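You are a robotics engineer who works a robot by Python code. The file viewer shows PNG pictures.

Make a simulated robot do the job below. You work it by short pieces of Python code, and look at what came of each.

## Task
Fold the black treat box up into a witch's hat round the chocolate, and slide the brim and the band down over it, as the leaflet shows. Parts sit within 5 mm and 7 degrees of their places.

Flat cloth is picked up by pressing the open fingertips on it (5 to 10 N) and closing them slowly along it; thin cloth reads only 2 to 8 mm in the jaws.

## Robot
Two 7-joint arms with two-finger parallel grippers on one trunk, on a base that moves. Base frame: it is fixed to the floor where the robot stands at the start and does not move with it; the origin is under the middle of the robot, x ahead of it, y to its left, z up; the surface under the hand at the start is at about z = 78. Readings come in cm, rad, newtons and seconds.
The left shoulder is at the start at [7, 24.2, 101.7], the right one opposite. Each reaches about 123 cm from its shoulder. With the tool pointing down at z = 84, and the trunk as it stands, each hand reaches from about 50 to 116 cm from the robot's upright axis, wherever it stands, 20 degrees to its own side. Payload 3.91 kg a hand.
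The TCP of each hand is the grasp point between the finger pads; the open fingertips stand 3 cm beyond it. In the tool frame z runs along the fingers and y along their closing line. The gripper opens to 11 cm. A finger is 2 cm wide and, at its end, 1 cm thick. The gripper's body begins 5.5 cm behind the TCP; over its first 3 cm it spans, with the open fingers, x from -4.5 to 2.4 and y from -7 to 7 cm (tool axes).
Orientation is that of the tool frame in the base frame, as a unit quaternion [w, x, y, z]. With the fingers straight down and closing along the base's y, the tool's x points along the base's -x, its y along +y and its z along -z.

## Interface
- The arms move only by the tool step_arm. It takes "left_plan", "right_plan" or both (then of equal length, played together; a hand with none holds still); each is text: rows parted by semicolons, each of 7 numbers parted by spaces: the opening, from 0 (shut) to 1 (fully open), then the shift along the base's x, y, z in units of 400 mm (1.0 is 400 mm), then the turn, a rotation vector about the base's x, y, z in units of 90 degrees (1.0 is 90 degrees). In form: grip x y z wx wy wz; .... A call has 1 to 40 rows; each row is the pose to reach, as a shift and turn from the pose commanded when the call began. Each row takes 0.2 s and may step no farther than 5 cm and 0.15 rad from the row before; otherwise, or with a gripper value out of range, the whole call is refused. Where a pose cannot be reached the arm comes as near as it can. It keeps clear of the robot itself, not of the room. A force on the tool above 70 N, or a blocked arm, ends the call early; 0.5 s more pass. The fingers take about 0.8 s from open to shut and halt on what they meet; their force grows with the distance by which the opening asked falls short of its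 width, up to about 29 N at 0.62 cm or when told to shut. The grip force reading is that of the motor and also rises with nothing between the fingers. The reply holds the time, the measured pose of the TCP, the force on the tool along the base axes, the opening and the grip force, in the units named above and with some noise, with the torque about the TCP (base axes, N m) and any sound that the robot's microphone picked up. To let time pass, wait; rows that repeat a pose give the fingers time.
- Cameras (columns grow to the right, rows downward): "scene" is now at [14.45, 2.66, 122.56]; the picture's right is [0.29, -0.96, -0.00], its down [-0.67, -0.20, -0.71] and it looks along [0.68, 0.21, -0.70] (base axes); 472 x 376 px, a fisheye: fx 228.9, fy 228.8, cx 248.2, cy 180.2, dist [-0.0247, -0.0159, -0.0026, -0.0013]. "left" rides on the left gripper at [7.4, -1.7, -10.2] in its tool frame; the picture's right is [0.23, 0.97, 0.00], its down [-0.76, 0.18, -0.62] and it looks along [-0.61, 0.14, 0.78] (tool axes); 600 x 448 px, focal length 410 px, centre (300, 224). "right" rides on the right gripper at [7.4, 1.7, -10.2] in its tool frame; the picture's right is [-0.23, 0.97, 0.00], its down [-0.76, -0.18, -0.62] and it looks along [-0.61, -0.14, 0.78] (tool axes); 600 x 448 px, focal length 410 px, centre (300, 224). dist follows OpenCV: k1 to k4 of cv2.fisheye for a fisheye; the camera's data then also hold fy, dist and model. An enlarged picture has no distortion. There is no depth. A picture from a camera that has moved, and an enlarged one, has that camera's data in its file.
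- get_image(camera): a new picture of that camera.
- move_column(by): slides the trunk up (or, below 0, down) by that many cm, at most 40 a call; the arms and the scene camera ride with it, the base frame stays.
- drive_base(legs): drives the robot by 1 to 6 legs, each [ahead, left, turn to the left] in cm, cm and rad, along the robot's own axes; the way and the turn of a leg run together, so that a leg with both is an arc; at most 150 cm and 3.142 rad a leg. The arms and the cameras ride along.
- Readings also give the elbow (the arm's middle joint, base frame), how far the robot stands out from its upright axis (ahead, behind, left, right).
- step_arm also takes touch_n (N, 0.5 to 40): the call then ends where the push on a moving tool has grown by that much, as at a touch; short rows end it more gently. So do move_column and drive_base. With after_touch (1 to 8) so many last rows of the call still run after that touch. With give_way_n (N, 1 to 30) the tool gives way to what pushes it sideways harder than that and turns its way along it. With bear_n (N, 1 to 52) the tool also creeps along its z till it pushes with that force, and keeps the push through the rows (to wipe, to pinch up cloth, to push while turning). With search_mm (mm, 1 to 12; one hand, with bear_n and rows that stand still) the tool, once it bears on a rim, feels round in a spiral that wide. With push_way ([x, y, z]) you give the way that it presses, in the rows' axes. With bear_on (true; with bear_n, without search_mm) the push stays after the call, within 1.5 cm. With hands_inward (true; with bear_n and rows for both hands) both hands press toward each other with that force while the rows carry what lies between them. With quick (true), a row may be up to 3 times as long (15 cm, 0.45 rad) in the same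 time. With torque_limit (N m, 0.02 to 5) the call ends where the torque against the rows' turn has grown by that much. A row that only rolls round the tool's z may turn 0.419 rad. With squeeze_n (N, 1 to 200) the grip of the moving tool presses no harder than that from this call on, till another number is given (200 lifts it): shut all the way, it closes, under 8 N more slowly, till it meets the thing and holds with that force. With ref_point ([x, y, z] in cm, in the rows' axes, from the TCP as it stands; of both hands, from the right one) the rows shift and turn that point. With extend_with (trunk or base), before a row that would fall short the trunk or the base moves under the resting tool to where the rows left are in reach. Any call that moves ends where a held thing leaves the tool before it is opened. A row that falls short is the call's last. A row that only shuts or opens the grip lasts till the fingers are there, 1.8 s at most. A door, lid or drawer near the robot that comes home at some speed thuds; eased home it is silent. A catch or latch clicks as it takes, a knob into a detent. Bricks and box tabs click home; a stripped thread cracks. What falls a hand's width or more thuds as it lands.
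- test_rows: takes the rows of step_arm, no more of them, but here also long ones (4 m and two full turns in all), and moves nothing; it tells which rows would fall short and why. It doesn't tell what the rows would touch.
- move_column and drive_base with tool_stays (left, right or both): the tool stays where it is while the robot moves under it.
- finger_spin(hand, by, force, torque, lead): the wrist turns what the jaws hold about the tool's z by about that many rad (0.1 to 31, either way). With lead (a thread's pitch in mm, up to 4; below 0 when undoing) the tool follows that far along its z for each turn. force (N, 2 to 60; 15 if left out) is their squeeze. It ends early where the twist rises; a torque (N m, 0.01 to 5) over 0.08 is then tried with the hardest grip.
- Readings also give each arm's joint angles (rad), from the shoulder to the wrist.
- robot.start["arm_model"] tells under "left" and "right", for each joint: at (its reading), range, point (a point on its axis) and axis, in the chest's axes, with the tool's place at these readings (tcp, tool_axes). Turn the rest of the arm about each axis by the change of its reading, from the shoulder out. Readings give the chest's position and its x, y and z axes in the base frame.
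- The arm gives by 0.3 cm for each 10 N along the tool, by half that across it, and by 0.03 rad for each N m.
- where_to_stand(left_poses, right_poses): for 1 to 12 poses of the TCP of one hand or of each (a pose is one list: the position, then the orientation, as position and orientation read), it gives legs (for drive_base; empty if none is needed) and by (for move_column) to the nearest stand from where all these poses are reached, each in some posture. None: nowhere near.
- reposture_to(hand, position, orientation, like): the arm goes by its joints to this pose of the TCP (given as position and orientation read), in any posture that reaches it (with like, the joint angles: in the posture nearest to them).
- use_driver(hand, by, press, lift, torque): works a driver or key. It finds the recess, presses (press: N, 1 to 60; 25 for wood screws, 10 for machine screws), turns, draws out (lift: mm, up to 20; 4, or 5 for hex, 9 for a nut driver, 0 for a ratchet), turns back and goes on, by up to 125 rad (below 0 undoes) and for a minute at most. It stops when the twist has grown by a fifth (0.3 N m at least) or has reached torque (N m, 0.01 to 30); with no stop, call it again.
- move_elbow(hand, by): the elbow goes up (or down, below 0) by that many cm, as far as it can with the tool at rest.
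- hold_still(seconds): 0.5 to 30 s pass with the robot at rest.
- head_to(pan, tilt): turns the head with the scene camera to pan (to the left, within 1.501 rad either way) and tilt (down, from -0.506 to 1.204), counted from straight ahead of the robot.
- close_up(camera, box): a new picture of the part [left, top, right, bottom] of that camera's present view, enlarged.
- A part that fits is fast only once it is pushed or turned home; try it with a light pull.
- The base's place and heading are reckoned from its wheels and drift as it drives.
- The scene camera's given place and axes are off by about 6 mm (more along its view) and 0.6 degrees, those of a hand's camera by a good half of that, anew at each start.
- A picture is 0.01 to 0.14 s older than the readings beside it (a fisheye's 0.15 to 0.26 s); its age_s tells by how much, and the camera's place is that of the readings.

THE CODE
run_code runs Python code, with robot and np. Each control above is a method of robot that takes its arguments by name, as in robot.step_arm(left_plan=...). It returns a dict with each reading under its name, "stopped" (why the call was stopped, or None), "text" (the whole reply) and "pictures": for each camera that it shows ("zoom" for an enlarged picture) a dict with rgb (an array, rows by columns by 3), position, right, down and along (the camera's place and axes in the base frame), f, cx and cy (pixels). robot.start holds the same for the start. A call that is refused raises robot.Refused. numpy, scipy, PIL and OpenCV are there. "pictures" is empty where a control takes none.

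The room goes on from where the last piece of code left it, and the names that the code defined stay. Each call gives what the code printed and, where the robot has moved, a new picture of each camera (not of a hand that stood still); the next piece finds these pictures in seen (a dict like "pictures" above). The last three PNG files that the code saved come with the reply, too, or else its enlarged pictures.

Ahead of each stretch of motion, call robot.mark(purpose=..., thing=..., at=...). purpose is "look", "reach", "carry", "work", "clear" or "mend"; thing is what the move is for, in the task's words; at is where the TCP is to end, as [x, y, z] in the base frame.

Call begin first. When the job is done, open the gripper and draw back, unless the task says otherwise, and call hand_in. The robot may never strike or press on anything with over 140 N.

Request:
begin()

```text
The code runs in /workdir/runs/start0.
t: 0.0
left_position: [74.41, 43.08, 102.6]
left_orientation: [-0.001, 0.001, 1.0, 0.001]
left_ft_force: [-1.5, -0.6, -0.3]
left_torque: [0.02, -0.02, 0.01]
left_gripper_width: 10.98
left_grip_force: 0.0
left_joint angles: [1.473, 1.045, -1.04, 1.765, 1.602, -2.012, 0.712]
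left_elbow: [36.8, 69.64, 100.74]
right_position: [74.64, -21.75, 104.54]
right_orientation: [-0.001, 0.0, 1.0, -0.001]
right_ft_force: [-0.1, -0.5, 0.1]
right_torque: [-0.01, 0.01, 0.0]
right_gripper_width: 11.01
right_grip_force: 0.0
right_joint angles: [1.55, 0.764, -1.1, 1.808, -1.482, 2.012, -2.084]
right_elbow: [47.99, -59.26, 102.69]
trunk travel left (down, up): [-46.2, 47.8]
robot x, y, heading: [0.05, 0.28, -0.004]
stands out: [81.2, 27.0, 79.0, 68.8]
chest position: [1.0, 0.1, 101.46]
chest axes: [[1.0, 0.0, -0.0096], [0.0, 1.0, -0.0012], [0.0096, 0.0012, 1.0]]
head pan, tilt: [0.293, 0.764]
at 0 s; pictures: scene, right, left
```

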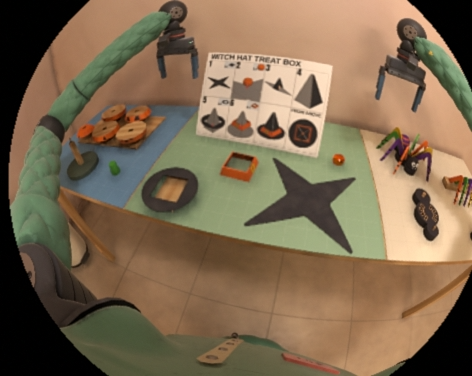

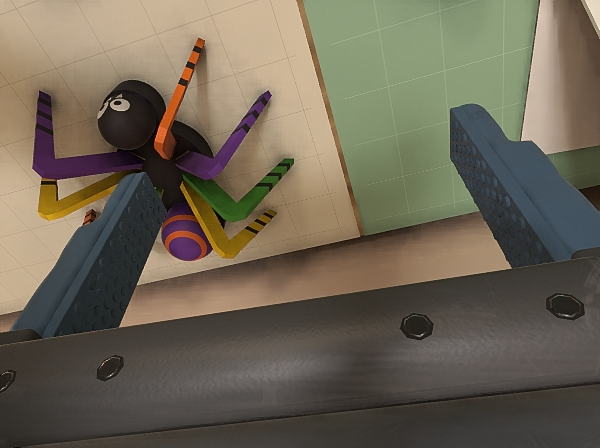

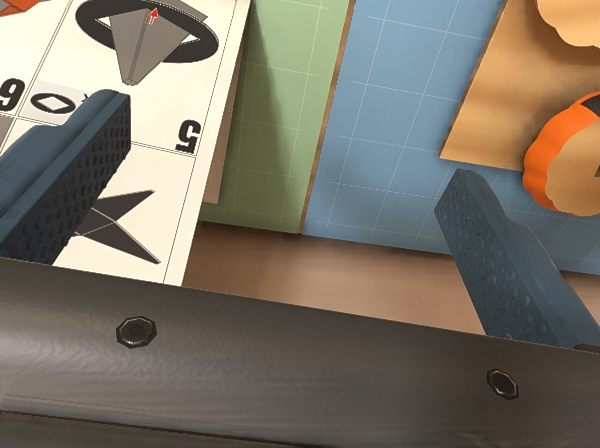

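```python
from PIL import Image
import cv2
print(robot.start.keys())
def save(p,name): Image.fromarray(np.asarray(p['rgb']).astype(np.uint8)).save(name)
r=robot.close_up(camera='scene',box=[190,45,340,165]); save(r['pictures']['zoom'],'a.png'); print(r['text']); print({k:v for k,v in r['pictures']['zoom'].items() if k!='rgb'}, r['pictures']['zoom']['rgb'].shape)
r=robot.close_up(camera='scene',box=[195,55,270,110]); save(r['pictures']['zoom'],'b.png')
r=robot.close_up(camera='scene',box=[260,58,335,114]); save(r['pictures']['zoom'],'c.png')
```

```text
dict_keys(['stopped', 'text', 't', 'left_position', 'left_orientation', 'left_ft_force', 'left_torque', 'left_gripper_width', 'left_grip_force', 'left_joint angles', 'left_elbow', 'right_position', 'right_orientation', 'right_ft_force', 'right_torque', 'right_gripper_width', 'right_grip_force', 'right_joint angles', 'right_elbow', 'trunk travel left (down, up)', 'robot x, y, heading', 'stands out', 'chest position', 'chest axes', 'head pan, tilt', 'pictures', 'arm_model'])
2.57 times; it has an f, cx and cy of its own
{'position': array([ 14.45,   2.66, 122.56]), 'right': array([ 0.2896, -0.9571, -0.0016]), 'down': array([-0.6698, -0.2015, -0.7147]), 'along': array([ 0.6837,  0.2081, -0.6994]), 'f': 588.7, 'cx': 177.5, 'cy': 472.2, 'age_s': 0.215} (472, 472, 3)
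at 0 s; pictures: a.png, b.png, c.png
```

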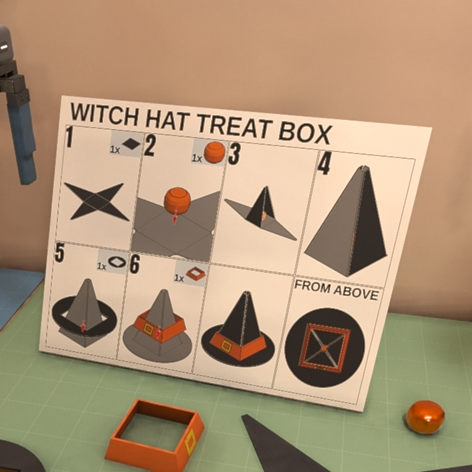

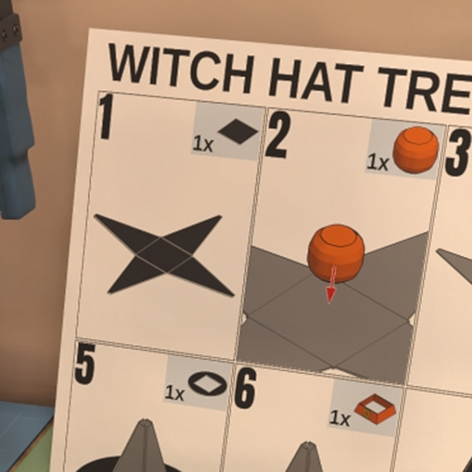

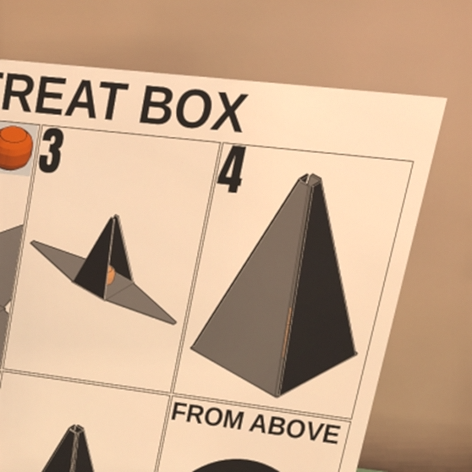

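```python
def zoom(box,name,cam='scene',scale=2):
    r=robot.close_up(camera=cam,box=box); p=r['pictures']['zoom']
    im=Image.fromarray(np.asarray(p['rgb']).astype(np.uint8))
    if scale!=1: im=im.resize((im.width*scale,im.height*scale),Image.BICUBIC)
    im.save(name); return p
z1=zoom([195,92,262,148],'a.png')
z2=zoom([252,100,326,160],'b.png')
z3=zoom([262,62,302,102],'c.png')
```

```text
at 0 s; pictures: a.png, b.png, c.png
```

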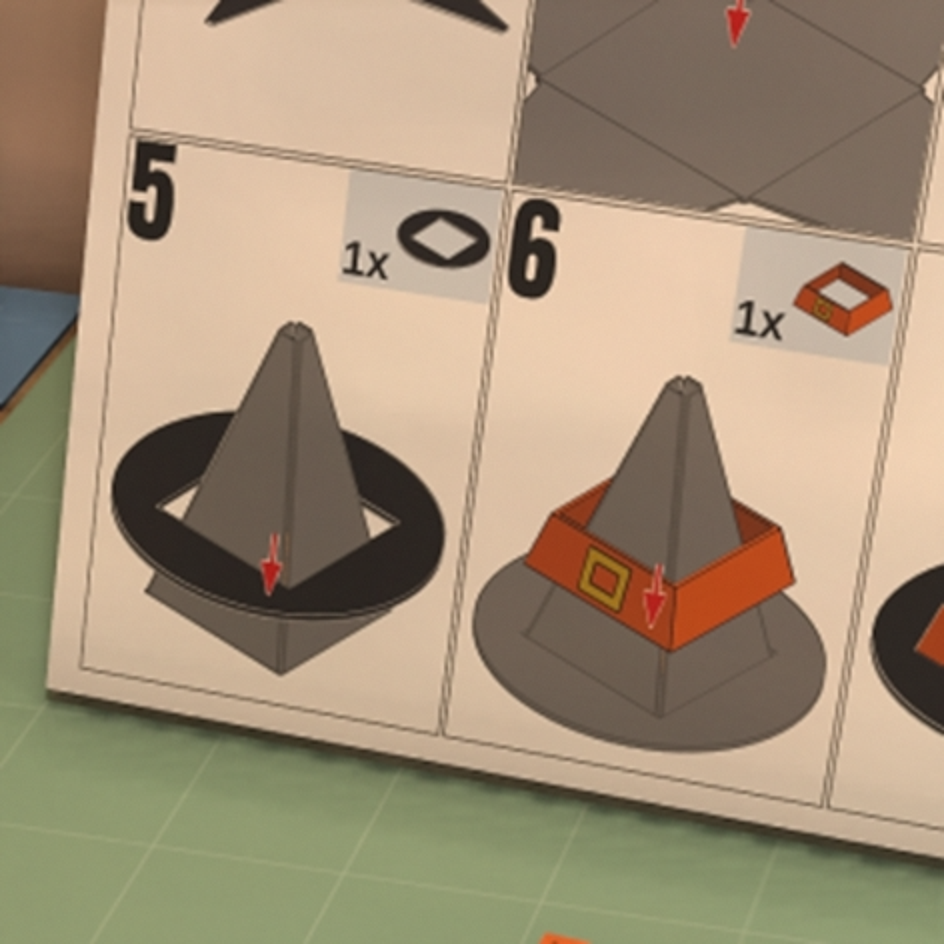

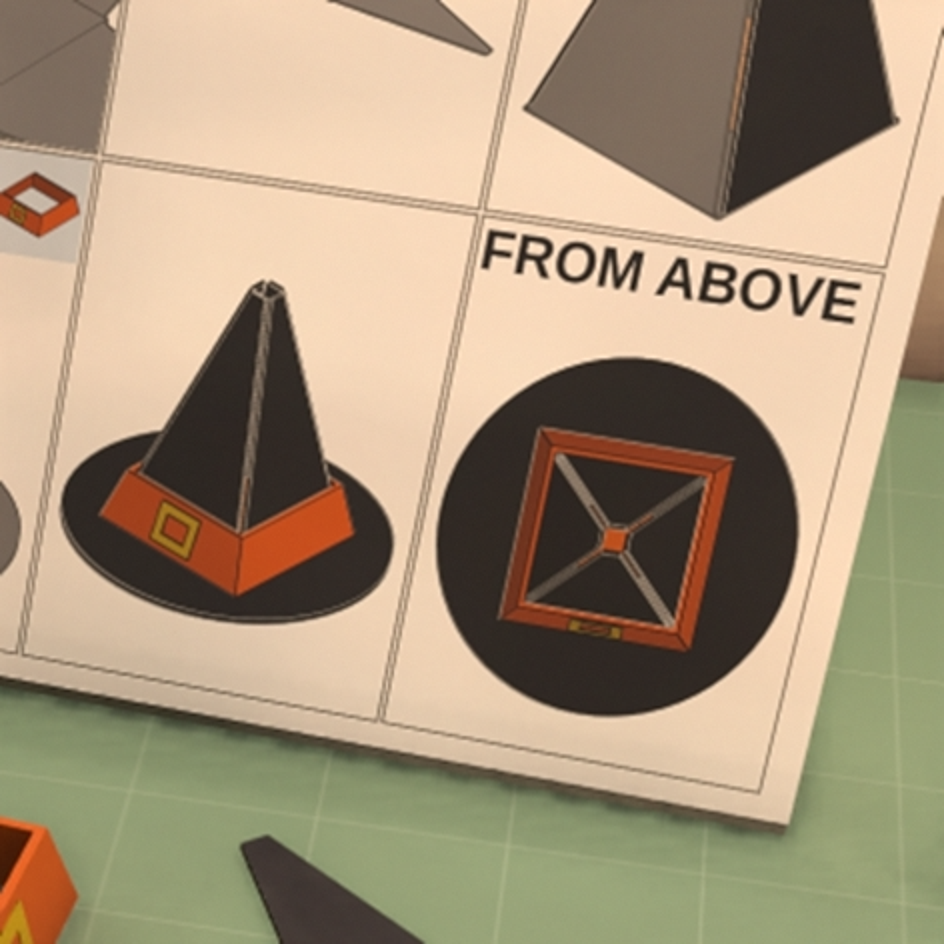

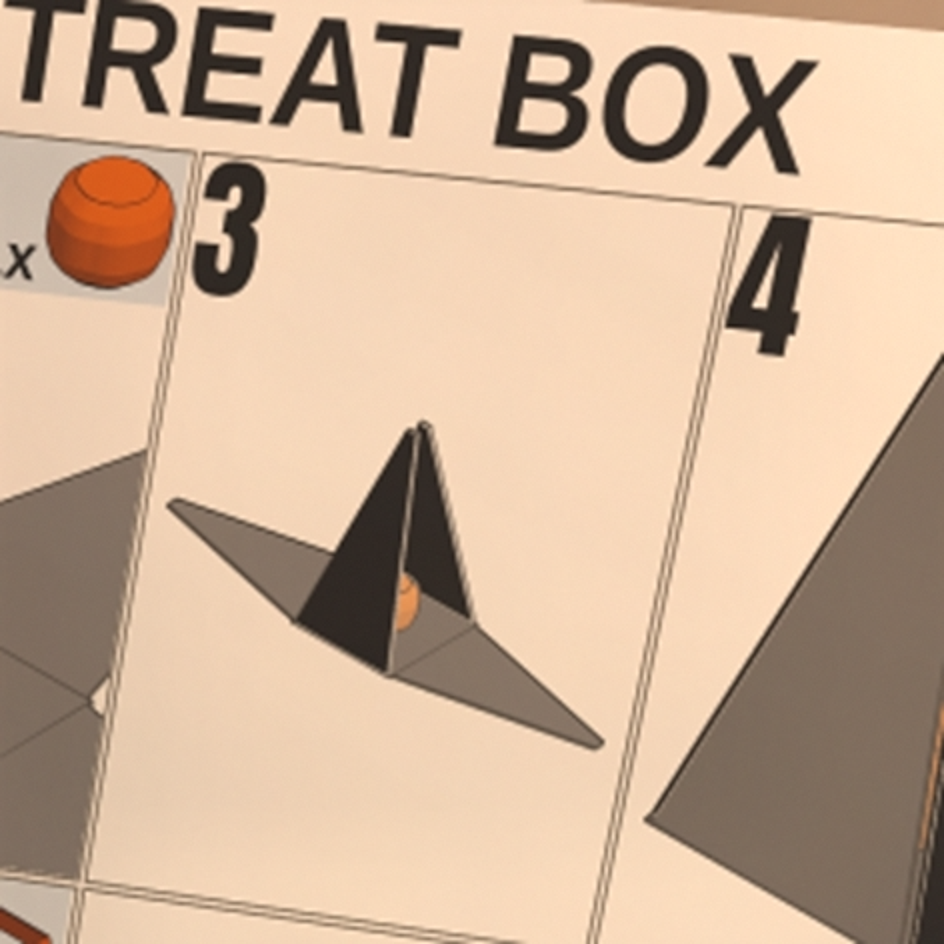

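```python
zb=zoom([135,155,205,225],'a.png')
zo=zoom([212,140,268,192],'b.png')
zs=zoom([238,140,365,262],'c.png')
for z in (zb,zo,zs): print({k:v for k,v in z.items() if k!='rgb'})
print(robot.start['arm_model'])
print({k:v for k,v in robot.start['pictures']['scene'].items() if k!='rgb'})
print({k:v for k,v in robot.start['pictures']['left'].items() if k!='rgb'})
```

```text
{'position': array([ 14.45,   2.66, 122.56]), 'right': array([ 0.2896, -0.9571, -0.0016]), 'down': array([-0.6698, -0.2015, -0.7147]), 'along': array([ 0.6837,  0.2081, -0.6994]), 'f': 1305.9, 'cx': 722.0, 'cy': 172.5, 'age_s': 0.215}
{'position': array([ 14.45,   2.66, 122.56]), 'right': array([ 0.2896, -0.9571, -0.0016]), 'down': array([-0.6698, -0.2015, -0.7147]), 'along': array([ 0.6837,  0.2081, -0.6994]), 'f': 1760.8, 'cx': 300.5, 'cy': 348.3, 'age_s': 0.215}
{'position': array([ 14.45,   2.66, 122.56]), 'right': array([ 0.2896, -0.9571, -0.0016]), 'down': array([-0.6698, -0.2015, -0.7147]), 'along': array([ 0.6837,  0.2081, -0.6994]), 'f': 731.6, 'cx': 34.2, 'cy': 154.5, 'age_s': 0.215}
{'left': {'at': [1.47323, 1.0451, -1.03952, 1.764, 1.60274, -2.01254, 0.71157], 'range': [[-1.15192, 2.96706], [-0.40143, 2.56563], [-2.56563, 2.56563], [0.03491, 2.51327], [-2.86234, 2.86234], [-2.00713, 2.00713], [-3.00197, 3.00197]], 'point': [[6.02, 15.46, 0.15], [6.02, 24.13, 0.16], [14.13, 38.16, -0.54], [35.98, 69.3, -0.54], [49.17, 62.7, 6.62], [72.15, 42.63, 21.52], [72.25, 42.64, 16.02]], 'axis': [[0.0, -1.0, -0.0012], [0.0879, -0.0012, 0.9961], [-0.4998, -0.8651, 0.0431], [0.3607, -0.2531, -0.8977], [-0.6768, 0.5912, -0.4387], [-0.6529, -0.7573, -0.0132], [-0.0181, -0.0019, 0.9998]], 'slides': [False, False, False, False, False, False, False], 'tcp': [72.49, 42.67, 2.52], 'tool_axes': [[-0.9998, -0.0001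, -0.0181], [-0.0001, 1.0, 0.0019], [0.0181, 0.0019, -0.9998]]}, 'right': {'at': [1.5495, 0.76463, -1.10026, 1.80729, -1.48144, 2.01289, -2.08427], 'range': [[-1.15192, 2.96706], [-0.40143, 2.56563], [-2.56563, 2.56563], [0.03491, 2.51327], [-2.86234, 2.86234], [-2.00713, 2.00713], [-3.00197, 3.00197]], 'point': [[6.02, -15.71, 0.11], [6.02, -24.37, 0.1], [17.73, -35.6, -0.05], [47.36, -59.43, 1.26], [57.46, -48.79, 8.59], [72.26, -22.08, 23.41], [72.36, -22.07, 17.92]], 'axis': [[0.0, -1.0, -0.0012], [-0.0117, 0.0012, -0.9999], [0.7216, -0.6923, -0.0093], [-0.3034, -0.3283, 0.8945], [0.4359, 0.787, 0.4367], [-0.871, 0.491, -0.0155], [0.0183, 0.0009, -0.9998]], 'slides': [False, False, False, False, False, False, False], 'tcp': [72.61, -22.06, 4.42], 'tool_axes': [[-0.9998, -0.0002, -0.0183], [-0.0002, 1.0, 0.0009], [0.0183, 0.0009, -0.9998]]}}
{'position': array([ 14.45,   2.66, 122.56]), 'right': array([ 0.2896, -0.9571, -0.0016]), 'down': array([-0.6698, -0.2015, -0.7147]), 'along': array([ 0.6837,  0.2081, -0.6994]), 'f': 228.9, 'cx': 248.2, 'cy': 180.2, 'fy': 228.8, 'dist': array([-0.0247, -0.0159, -0.0026, -0.0013]), 'model': 'fisheye', 'age_s': 0.215}
{'position': array([ 67.1 ,  41.31, 112.71]), 'right': array([-2.273e-01,  9.738e-01, -7.000e-04]), 'down': array([0.7622, 0.1783, 0.6224]), 'along': array([ 0.6063,  0.141 , -0.7827]), 'f': 410.2, 'cx': 300.0, 'cy': 224.0, 'age_s': 0.038}
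at 0 s; pictures: a.png, b.png, c.png
```

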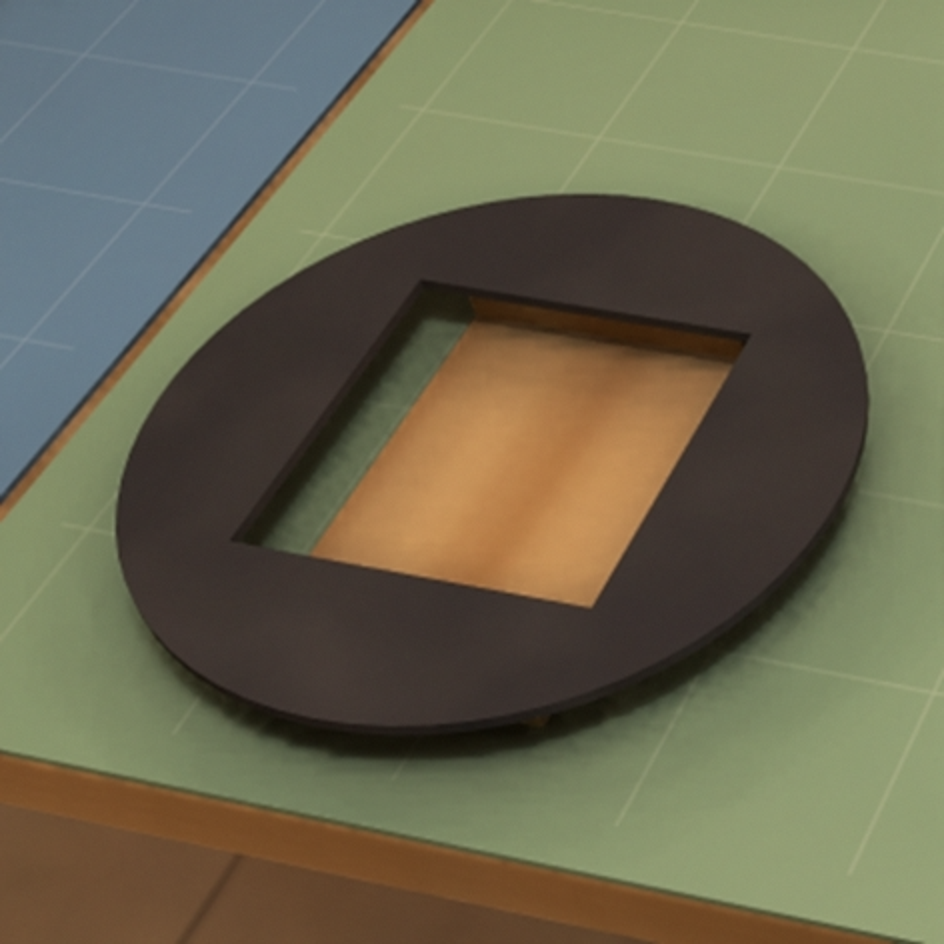

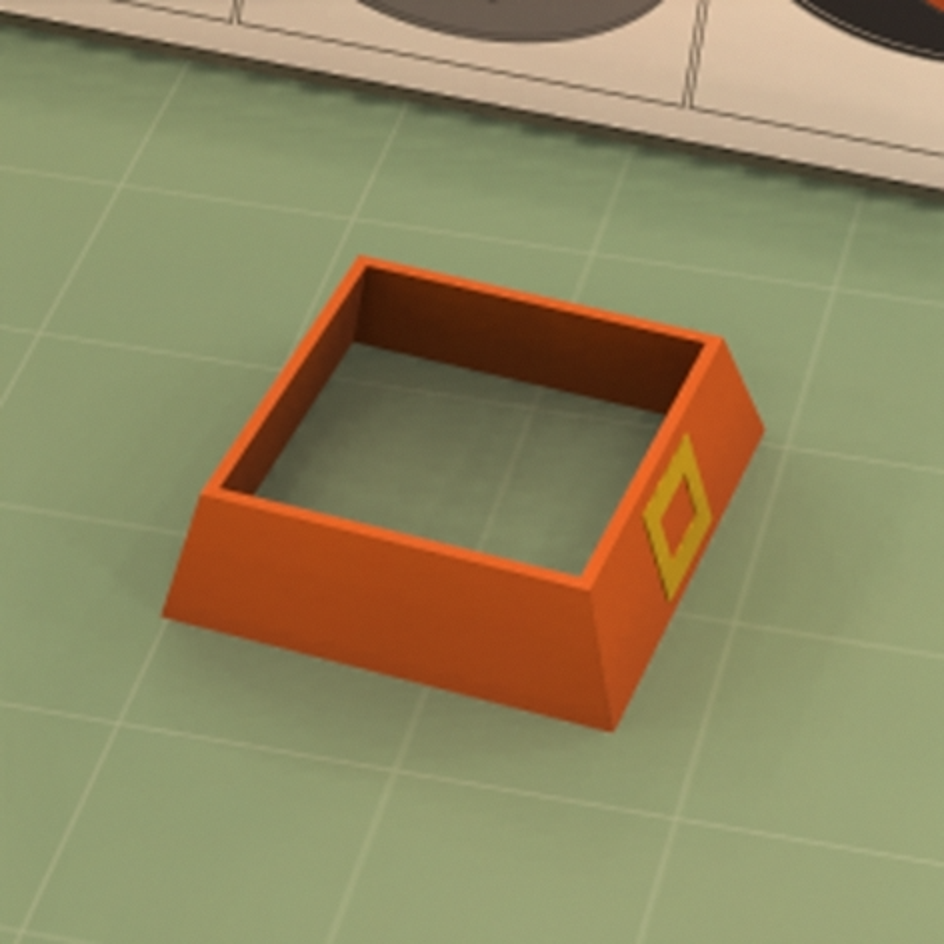

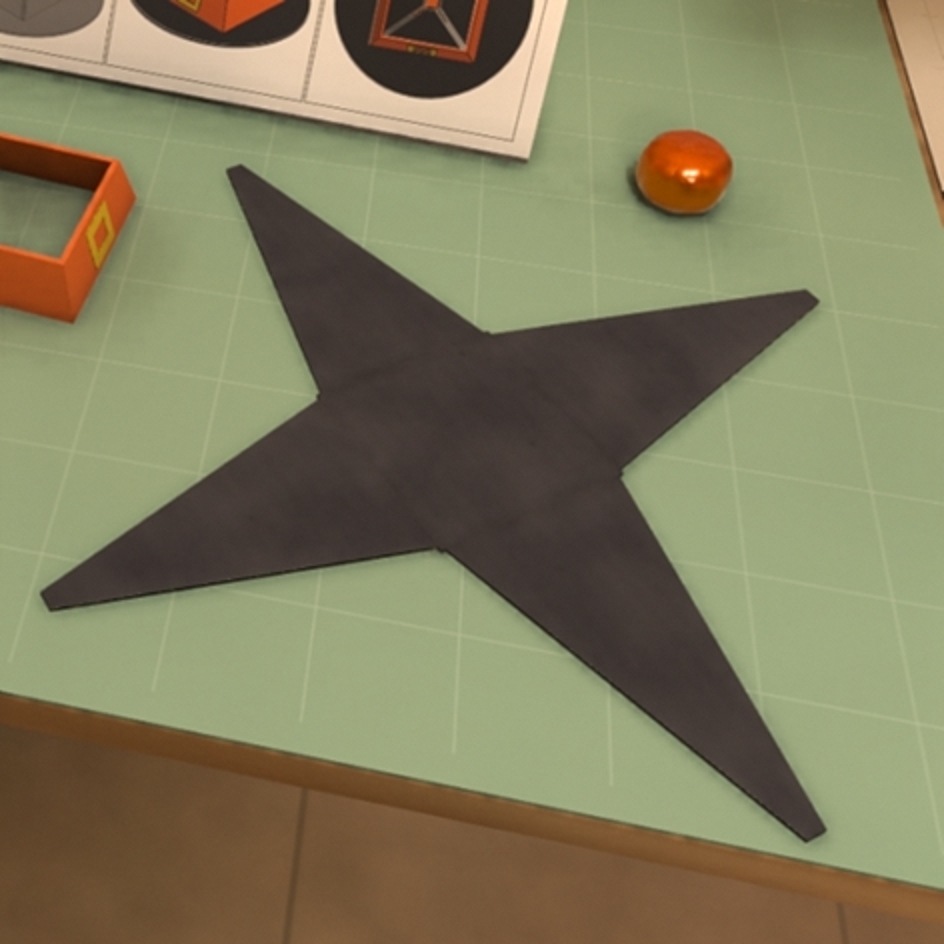

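```python
np.set_printoptions(precision=2,suppress=True,linewidth=150)
def ray(p,u,v):
    d=np.array(p['along'])+ (u-p['cx'])/p['f']*np.array(p['right'])+(v-p['cy'])/p['f']*np.array(p['down'])
    return np.array(p['position']),d/np.linalg.norm(d)
def onz(p,u,v,z,s=1):
    o,d=ray(p,(u+.5)/s-.5,(v+.5)/s-.5); return o+d*(z-o[2])/d[2]
def proj(p,X,s=1):
    d=np.array(X)-p['position']; a=d@p['along']
    return (np.stack([p['cx']+p['f']*(d@p['right'])/a,p['cy']+p['f']*(d@p['down'])/a],-1)+.5)*s-.5
pts={'tFL':[(228,171),(242,165)],'tFR':[(806,290),(819,300)],'tNR':[(826,830),(807,840)],'tNL':[(51,609),(41,594)],'in':[(490,334),(622,472),(441,548),(319,397)]}
for k,v in pts.items(): print(k,[onz(zs,*q,78.2,2) for q in v])
print('choc',onz(zs,685,175,79.3,2))
print('edge',onz(zs,0,692,78,2),onz(zs,944,888,78,2))
print('leaf',onz(zs,528,160,78,2),onz(zs,0,65,78,2))
print('band bottom',[onz(zo,*q,78,2) for q in [(163,615),(612,731),(765,430)]])
for h in (80,80.5,81): print('band top',[onz(zo,*q,h,2) for q in [(201,492),(590,590),(722,337),(360,256)]])
for h in (79,80,81): print('brim',[onz(zb,*q,h,2) for q in [(232,541),(593,607),(752,334),(421,280)]])
za=zoom([332,235,362,265],'a.png')
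za=zoom([236,210,266,240],'b.png')
za=zoom([325,150,365,190],'c.png')
```

```text
tFL [array([69.11, 11.3 , 78.2 ]), array([69.75, 10.75, 78.2 ])]
tFR [array([ 68.3 , -14.77,  78.2 ]), array([ 67.8 , -15.28,  78.2 ])]
tNR [array([ 42.12, -14.02,  78.2 ]), array([ 41.59, -13.42,  78.2 ])]
tNL [array([42.94, 12.03, 78.2 ]), array([43.44, 12.56, 78.2 ])]
in [array([61.55, -1.75, 78.2 ]), array([55.36, -7.36, 78.2 ]), array([49.67, -1.04, 78.2 ]), array([55.87,  4.6 , 78.2 ])]
choc [73.59 -9.37 79.3 ]
edge [39.34 12.74 78.  ] [ 41.29 -17.47  78.  ]
leaf [74.37 -2.43 78.  ] [74.54 24.7  78.  ]
band bottom [array([57.75, 24.33, 78.  ]), array([57.23, 15.49, 78.  ]), array([66.1 , 15.02, 78.  ])]
band top [array([59.09, 23.93, 80.  ]), array([58.61, 16.31, 80.  ]), array([66.23, 15.97, 80.  ]), array([66.64, 23.53, 80.  ])]
band top [array([58.57, 23.68, 80.5 ]), array([58.09, 16.15, 80.5 ]), array([65.62, 15.82, 80.5 ]), array([66.03, 23.28, 80.5 ])]
band top [array([58.04, 23.43, 81.  ]), array([57.57, 15.99, 81.  ]), array([65.02, 15.66, 81.  ]), array([65.41, 23.04, 81.  ])]
brim [array([43.36, 39.57, 79.  ]), array([43.98, 30.93, 79.  ]), array([52.63, 31.63, 79.  ]), array([52.01, 40.29, 79.  ])]
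brim [array([42.69, 38.72, 80.  ]), array([43.3 , 30.28, 80.  ]), array([51.75, 30.96, 80.  ]), array([51.14, 39.43, 80.  ])]
brim [array([42.03, 37.88, 81.  ]), array([42.62, 29.63, 81.  ]), array([50.88, 30.3 , 81.  ]), array([50.28, 38.57, 81.  ])]
at 0 s; pictures: a.png, b.png, c.png
```

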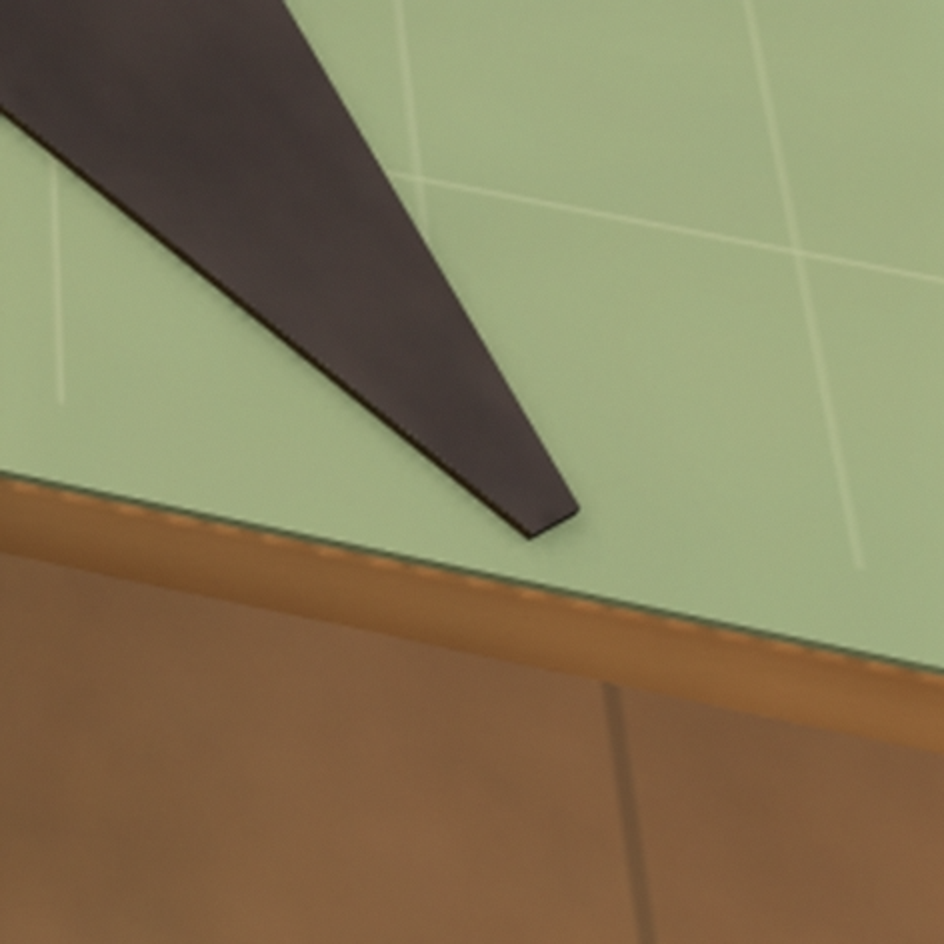

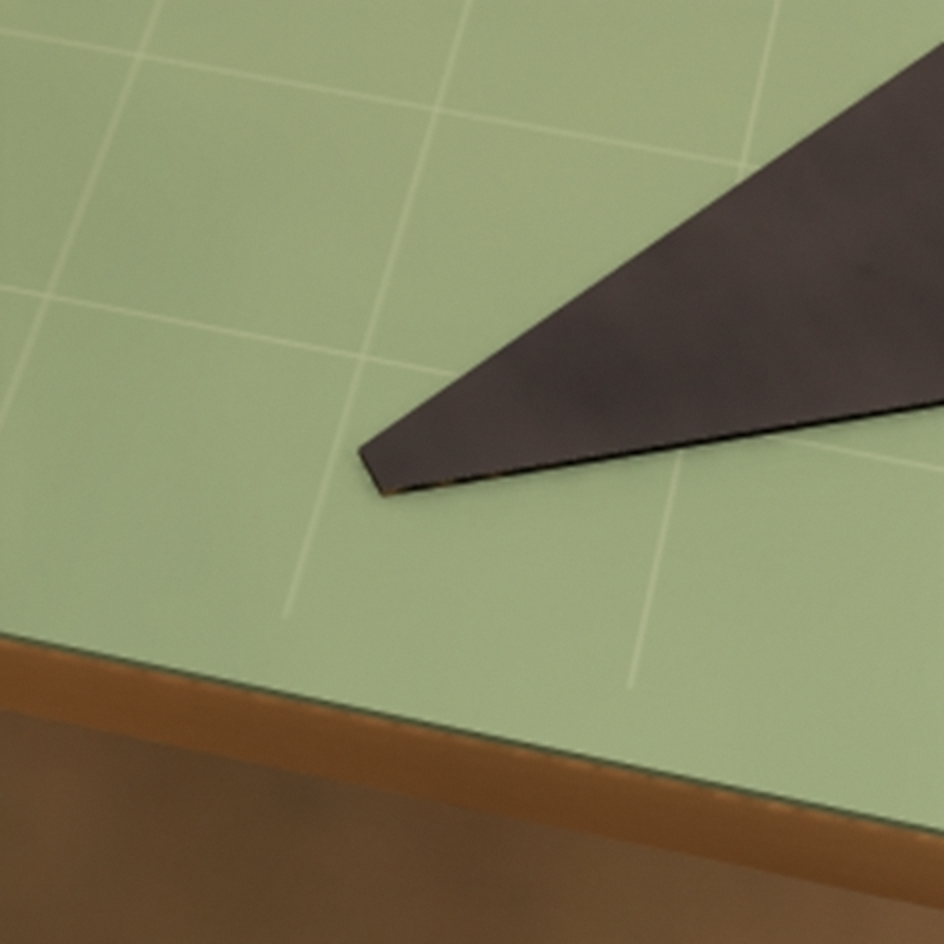

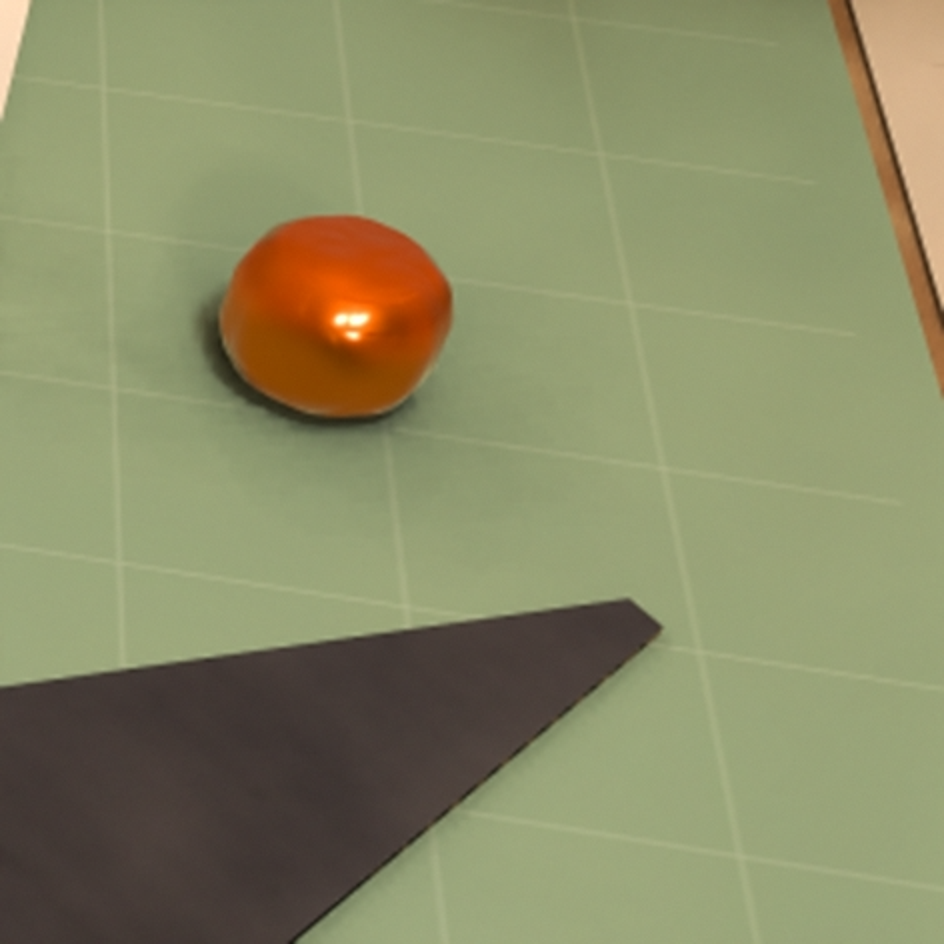

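```python
zl=zoom([145,0,215,85],'a.png')
zr=zoom([360,15,450,120],'b.png')
zf=zoom([420,80,560,220],'c.png',cam='right')
p0={'position': np.array([ 14.45,   2.66, 122.56]), 'right': np.array([ 0.2896, -0.9571, -0.0016]), 'down': np.array([-0.6698, -0.2015, -0.7147]), 'along': np.array([ 0.6837,  0.2081, -0.6994]), 'f': 588.7, 'cx': 177.5, 'cy': 472.2}
print(onz(p0,40,351,78),onz(p0,362,411,78))
for h in (96,98,100,102): print(onz(p0,62,96,h),onz(p0,432,127,h))
```

```text
[75.33 40.86 78.  ] [74.57 -2.39 78.  ]
[130.05  60.15  96.  ] [128.03  -5.61  96.  ]
[121.35  55.82  98.  ] [119.47  -4.99  98.  ]
[112.64  51.49 100.  ] [110.92  -4.37 100.  ]
[103.94  47.17 102.  ] [102.37  -3.74 102.  ]
at 0 s; pictures: a.png, b.png, c.png
```

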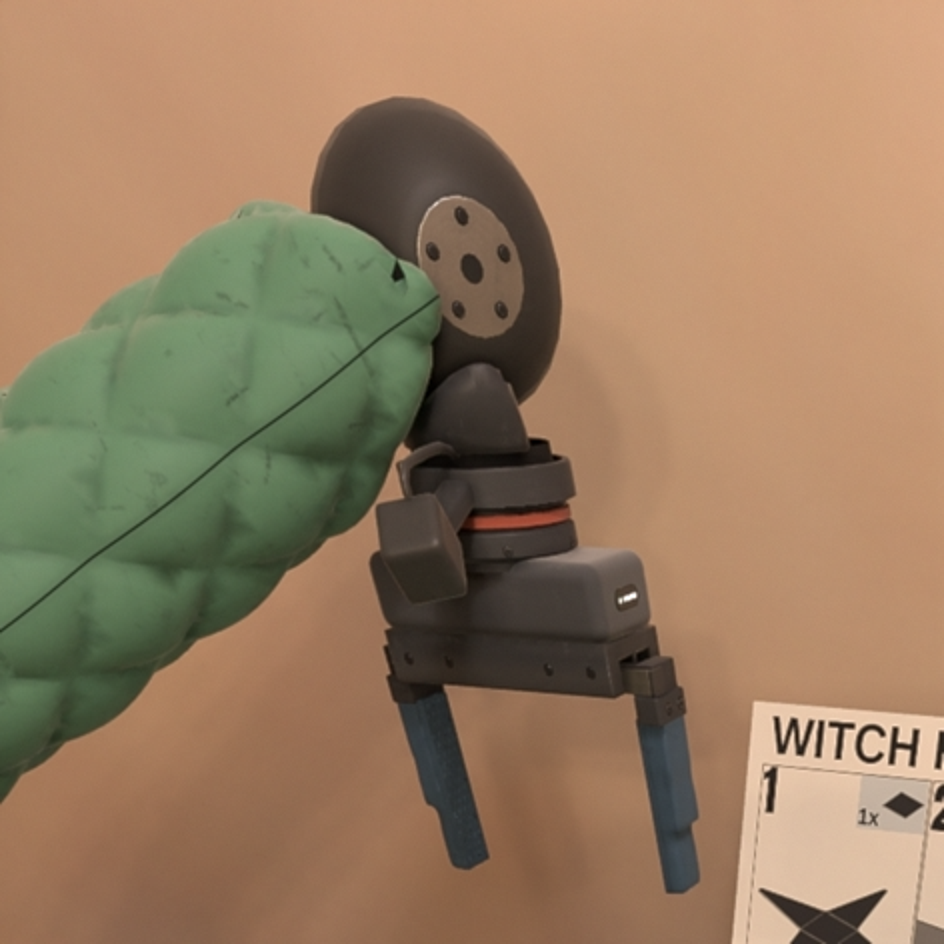

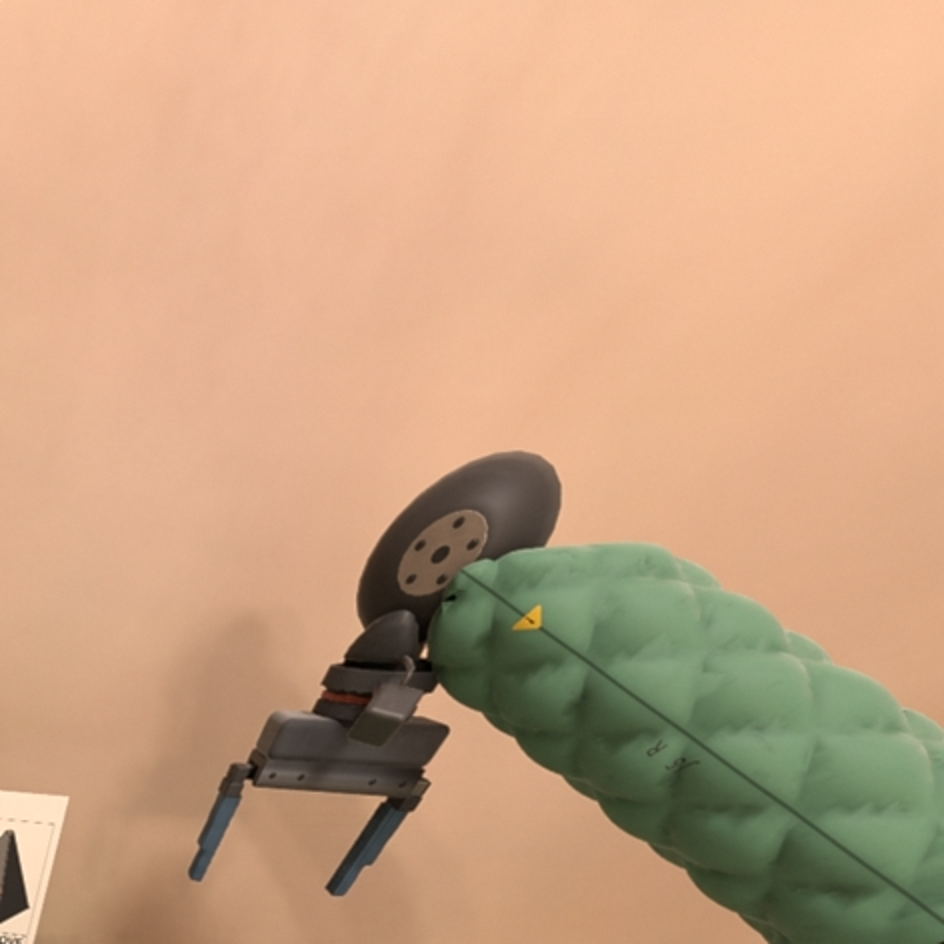

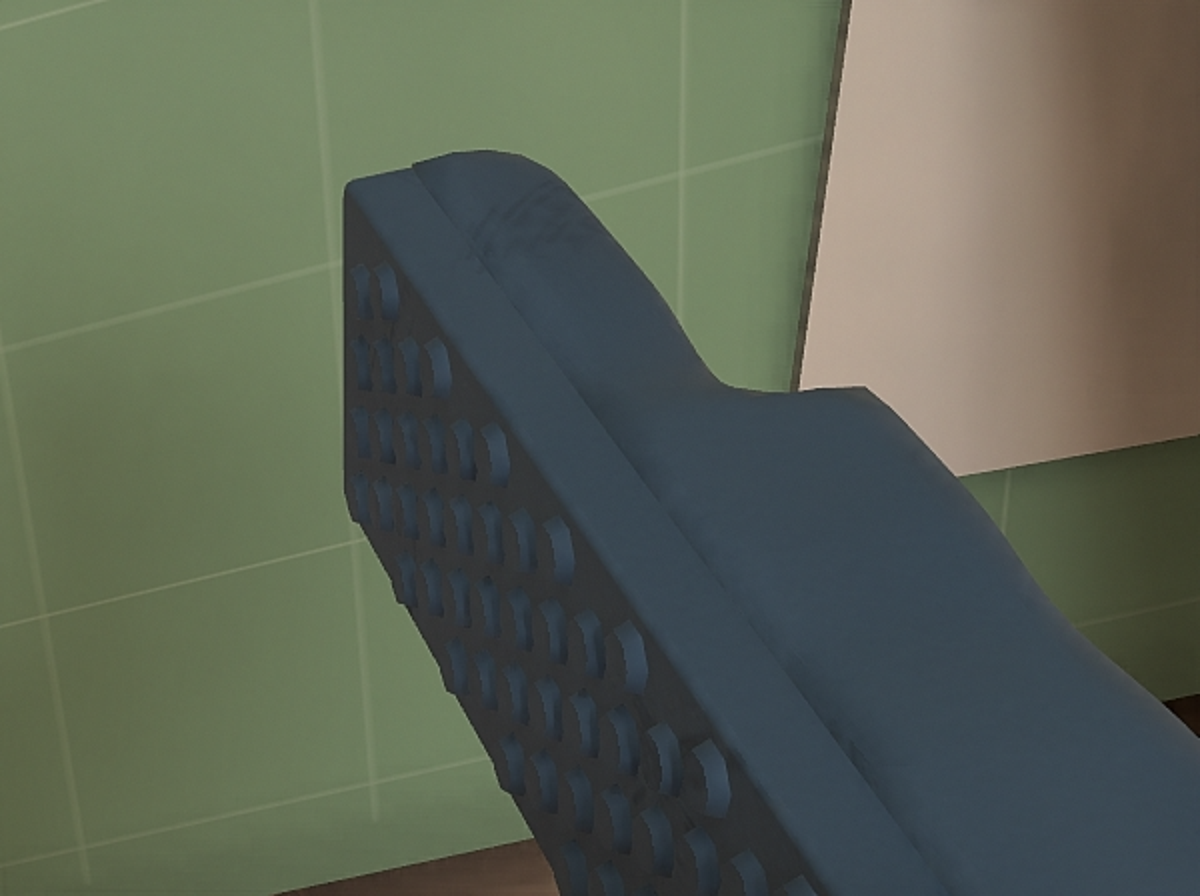

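```python
from scipy.spatial.transform import Rotation as Ro, Slerp
from scipy.optimize import least_squares
R0=np.diag([-1.,1,-1])
def Rz(a): return Ro.from_euler('z',a,degrees=True).as_matrix()
def Ry(a): return Ro.from_euler('y',a,degrees=True).as_matrix()
def Rx(a): return Ro.from_euler('x',a,degrees=True).as_matrix()
def ori(yaw,tilt=0,roll=0):
    # yaw: heading of the tool's -x; tilt>0: the fingers point ahead along the heading
    return Rz(yaw)@Ry(-tilt)@Rx(roll)@R0
def quat(R): q=Ro.from_matrix(R).as_quat(); return [q[3],q[0],q[1],q[2]]
def mat(q): return Ro.from_quat([q[1],q[2],q[3],q[0]]).as_matrix()
def dirv(a): return np.array([np.cos(np.radians(a)),np.sin(np.radians(a)),0])
Z=np.array([0,0,1.])
C=np.array([55.6,-1.4,78.0]); A0=42.2
def pose(p,R): return [float(x) for x in list(p)+quat(R)]
def flap_pose(C,ang,th,s=12.5,lean=8,camin=True):
    u=dirv(ang)
    R=ori(ang,lean) if camin else ori(ang+180,-lean)
    corner=np.array([1. if camin else -1.,0,3])
    P=C+u*(4.2+s*np.cos(np.radians(th)))+Z*s*np.sin(np.radians(th))
    return P-R@corner,R
RP=[pose([73.6,-9.4,81.4],ori(-48)),pose([55.6,-1.4,81.5],ori(-48))]+[pose(*flap_pose(C,A0-90,t)) for t in (0,60,108)]+[pose(*flap_pose(C,A0-180,t,camin=False)) for t in (0,60,108)]
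LP=[pose(*flap_pose(C,A0,t)) for t in (0,60,108)]+[pose(*flap_pose(C,A0+90,t,camin=False)) for t in (0,60,108)]
print(robot.where_to_stand(left_poses=LP,right_poses=RP)['text'])
AM=robot.start['arm_model']
def fk(h,q):
    m=AM[h]; R=np.eye(3); t=np.zeros(3); P=[]
    for i in range(7):
        p=np.array(m['point'][i]); a=np.array(m['axis'][i]); a=a/np.linalg.norm(a)
        P.append(R@p+t)
        Ri=Ro.from_rotvec(a*(q[i]-m['at'][i])).as_matrix()
        t=t+R@(p-Ri@p); R=R@Ri
    return R@np.array(m['tcp'])+t, R@np.array(m['tool_axes']).T, np.array(P)
CH=np.array(robot.start['chest position']); CA=np.array(robot.start['chest axes']).T
for h in ('left','right'):
    p,R,P=fk(h,robot.start[h+'_joint angles']); print(CH+CA@p, CA@R)
def ik(h,p,R,q0,ch,wc=0.02):
    rg=np.array(AM[h]['range']); mid=rg.mean(1); half=(rg[:,1]-rg[:,0])/2
    def f(q):
        pp,RR,_=fk(h,q)
        return np.r_[(ch+CA@pp-p),30*Ro.from_matrix((CA@RR)@R.T).as_rotvec(),wc*(q-q0),0.1*((q-mid)/half)**6]
    s=least_squares(f,np.clip(q0,rg[:,0]+1e-3,rg[:,1]-1e-3),bounds=(rg[:,0],rg[:,1]))
    return s.x,np.linalg.norm(s.fun[:6]),(half-abs(s.x-mid)).min()
for dx,dz in ((0,0),(0,15),(0,25),(-12,0),(-12,12),(-12,20),(-20,12)):
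    print(dx,dz)
    for h,PP in (('right',RP),('left',LP)):
        q=np.array(robot.start[h+'_joint angles']); out=[]
        for P in PP:
            q,e,mg=ik(h,np.array(P[:3]),mat(P[3:]),q,CH+[dx,0,dz]); out.append((round(e,1),round(mg,2)))
        print('  ',h,' '.join('%.1f/%.2f'%o for o in out))
```

```text
legs: []
by: 0.0
[ 73.51  42.73 103.19] [[-1.    0.    0.01]
 [ 0.    1.    0.  ]
 [-0.01  0.   -1.  ]]
[ 73.64 -21.89 105.25] [[-1.   -0.    0.01]
 [-0.    1.    0.  ]
 [-0.01  0.   -1.  ]]
0 0
   right 0.0/0.54 0.0/0.31 0.0/0.44 0.0/0.39 0.0/0.32 0.0/0.01 0.0/0.15 0.0/0.37
   left 0.0/0.49 0.0/0.43 0.0/0.34 0.0/0.04 0.0/0.18 0.0/0.39
0 15
   right 0.0/0.58 0.0/0.36 0.0/0.50 0.0/0.38 0.0/0.30 0.0/0.08 0.0/0.14 0.0/0.35
   left 0.0/0.52 0.0/0.42 0.0/0.33 0.0/0.11 0.0/0.17 0.0/0.38
0 25
   right 0.0/0.62 0.0/0.45 0.0/0.58 0.0/0.43 0.0/0.34 0.0/0.18 0.0/0.19 0.0/0.39
   left 0.0/0.54 0.0/0.46 0.0/0.37 0.0/0.21 0.0/0.22 0.0/0.42
-12 0
   right 0.0/0.53 0.0/0.57 0.0/0.56 0.0/0.52 0.0/0.55 0.0/0.26 0.0/0.40 0.0/0.44
   left 0.0/0.51 0.0/0.53 0.0/0.56 0.0/0.29 0.0/0.43 0.0/0.51
-12 12
   right 0.0/0.57 0.0/0.60 0.0/0.61 0.0/0.56 0.0/0.55 0.0/0.30 0.0/0.39 0.0/0.48
   left 0.0/0.54 0.0/0.55 0.0/0.57 0.0/0.33 0.0/0.41 0.0/0.55
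-12 20
   right 0.0/0.61 0.0/0.64 0.0/0.65 0.0/0.58 0.0/0.57 0.0/0.36 0.0/0.41 0.0/0.49
   left 0.0/0.56 0.0/0.56 0.0/0.57 0.0/0.39 0.0/0.44 0.0/0.56
-20 12
   right 0.0/0.57 0.0/0.62 0.0/0.62 0.0/0.56 0.0/0.57 0.0/0.45 0.0/0.41 0.0/0.34
   left 0.0/0.55 0.0/0.55 0.0/0.57 0.0/0.50 0.0/0.53 0.0/0.53
at 0 s; pictures: scene
```

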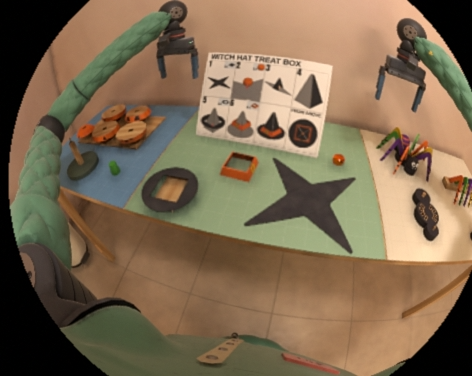

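```python
cmd={h:(np.array(robot.start[h+'_position']),R0.copy()) for h in ('left','right')}
grip={'left':1.0,'right':1.0}
def rows(h,poses):
    p0,Rr=cmd[h]; out=[]
    for g,p,R in poses:
        w=Ro.from_matrix(R@Rr.T).as_rotvec()/(np.pi/2); d=(np.array(p)-p0)/40
        out.append(' '.join('%.5f'%x for x in [g,*d,*w]))
    return '; '.join(out)
print(robot.test_rows(right_plan=rows('right',[(0.5,P[:3],mat(P[3:])) for P in RP]))['text'])
print(robot.test_rows(left_plan=rows('left',[(0.5,P[:3],mat(P[3:])) for P in LP]))['text'])
from PIL import ImageDraw
def overlay(p,pts,name,s=2,lines=(),col='red'):
    im=Image.fromarray(np.asarray(p['rgb']).astype(np.uint8)); im=im.resize((im.width*s,im.height*s),Image.BICUBIC); d=ImageDraw.Draw(im)
    for X in pts:
        u,v=proj(p,X,s); d.ellipse([u-2,v-2,u+2,v+2],outline=col)
    for L in lines:
        d.line([tuple(proj(p,X,s)) for X in L],fill='cyan',width=1)
    im.save(name)
def tips(p,R,w): return [p+R@np.array([x,y*(w/2+t),3]) for x in (-1,1) for y in (-1,1) for t in (0,1)]
overlay(zl,tips(*cmd['left'],11),'a.png'); overlay(zr,tips(*cmd['right'],11),'b.png'); overlay(zf,tips(*cmd['right'],11),'c.png')
```

```text
every row is in reach
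every row is in reach
at 0 s; pictures: scene, a.png, b.png, c.png
```

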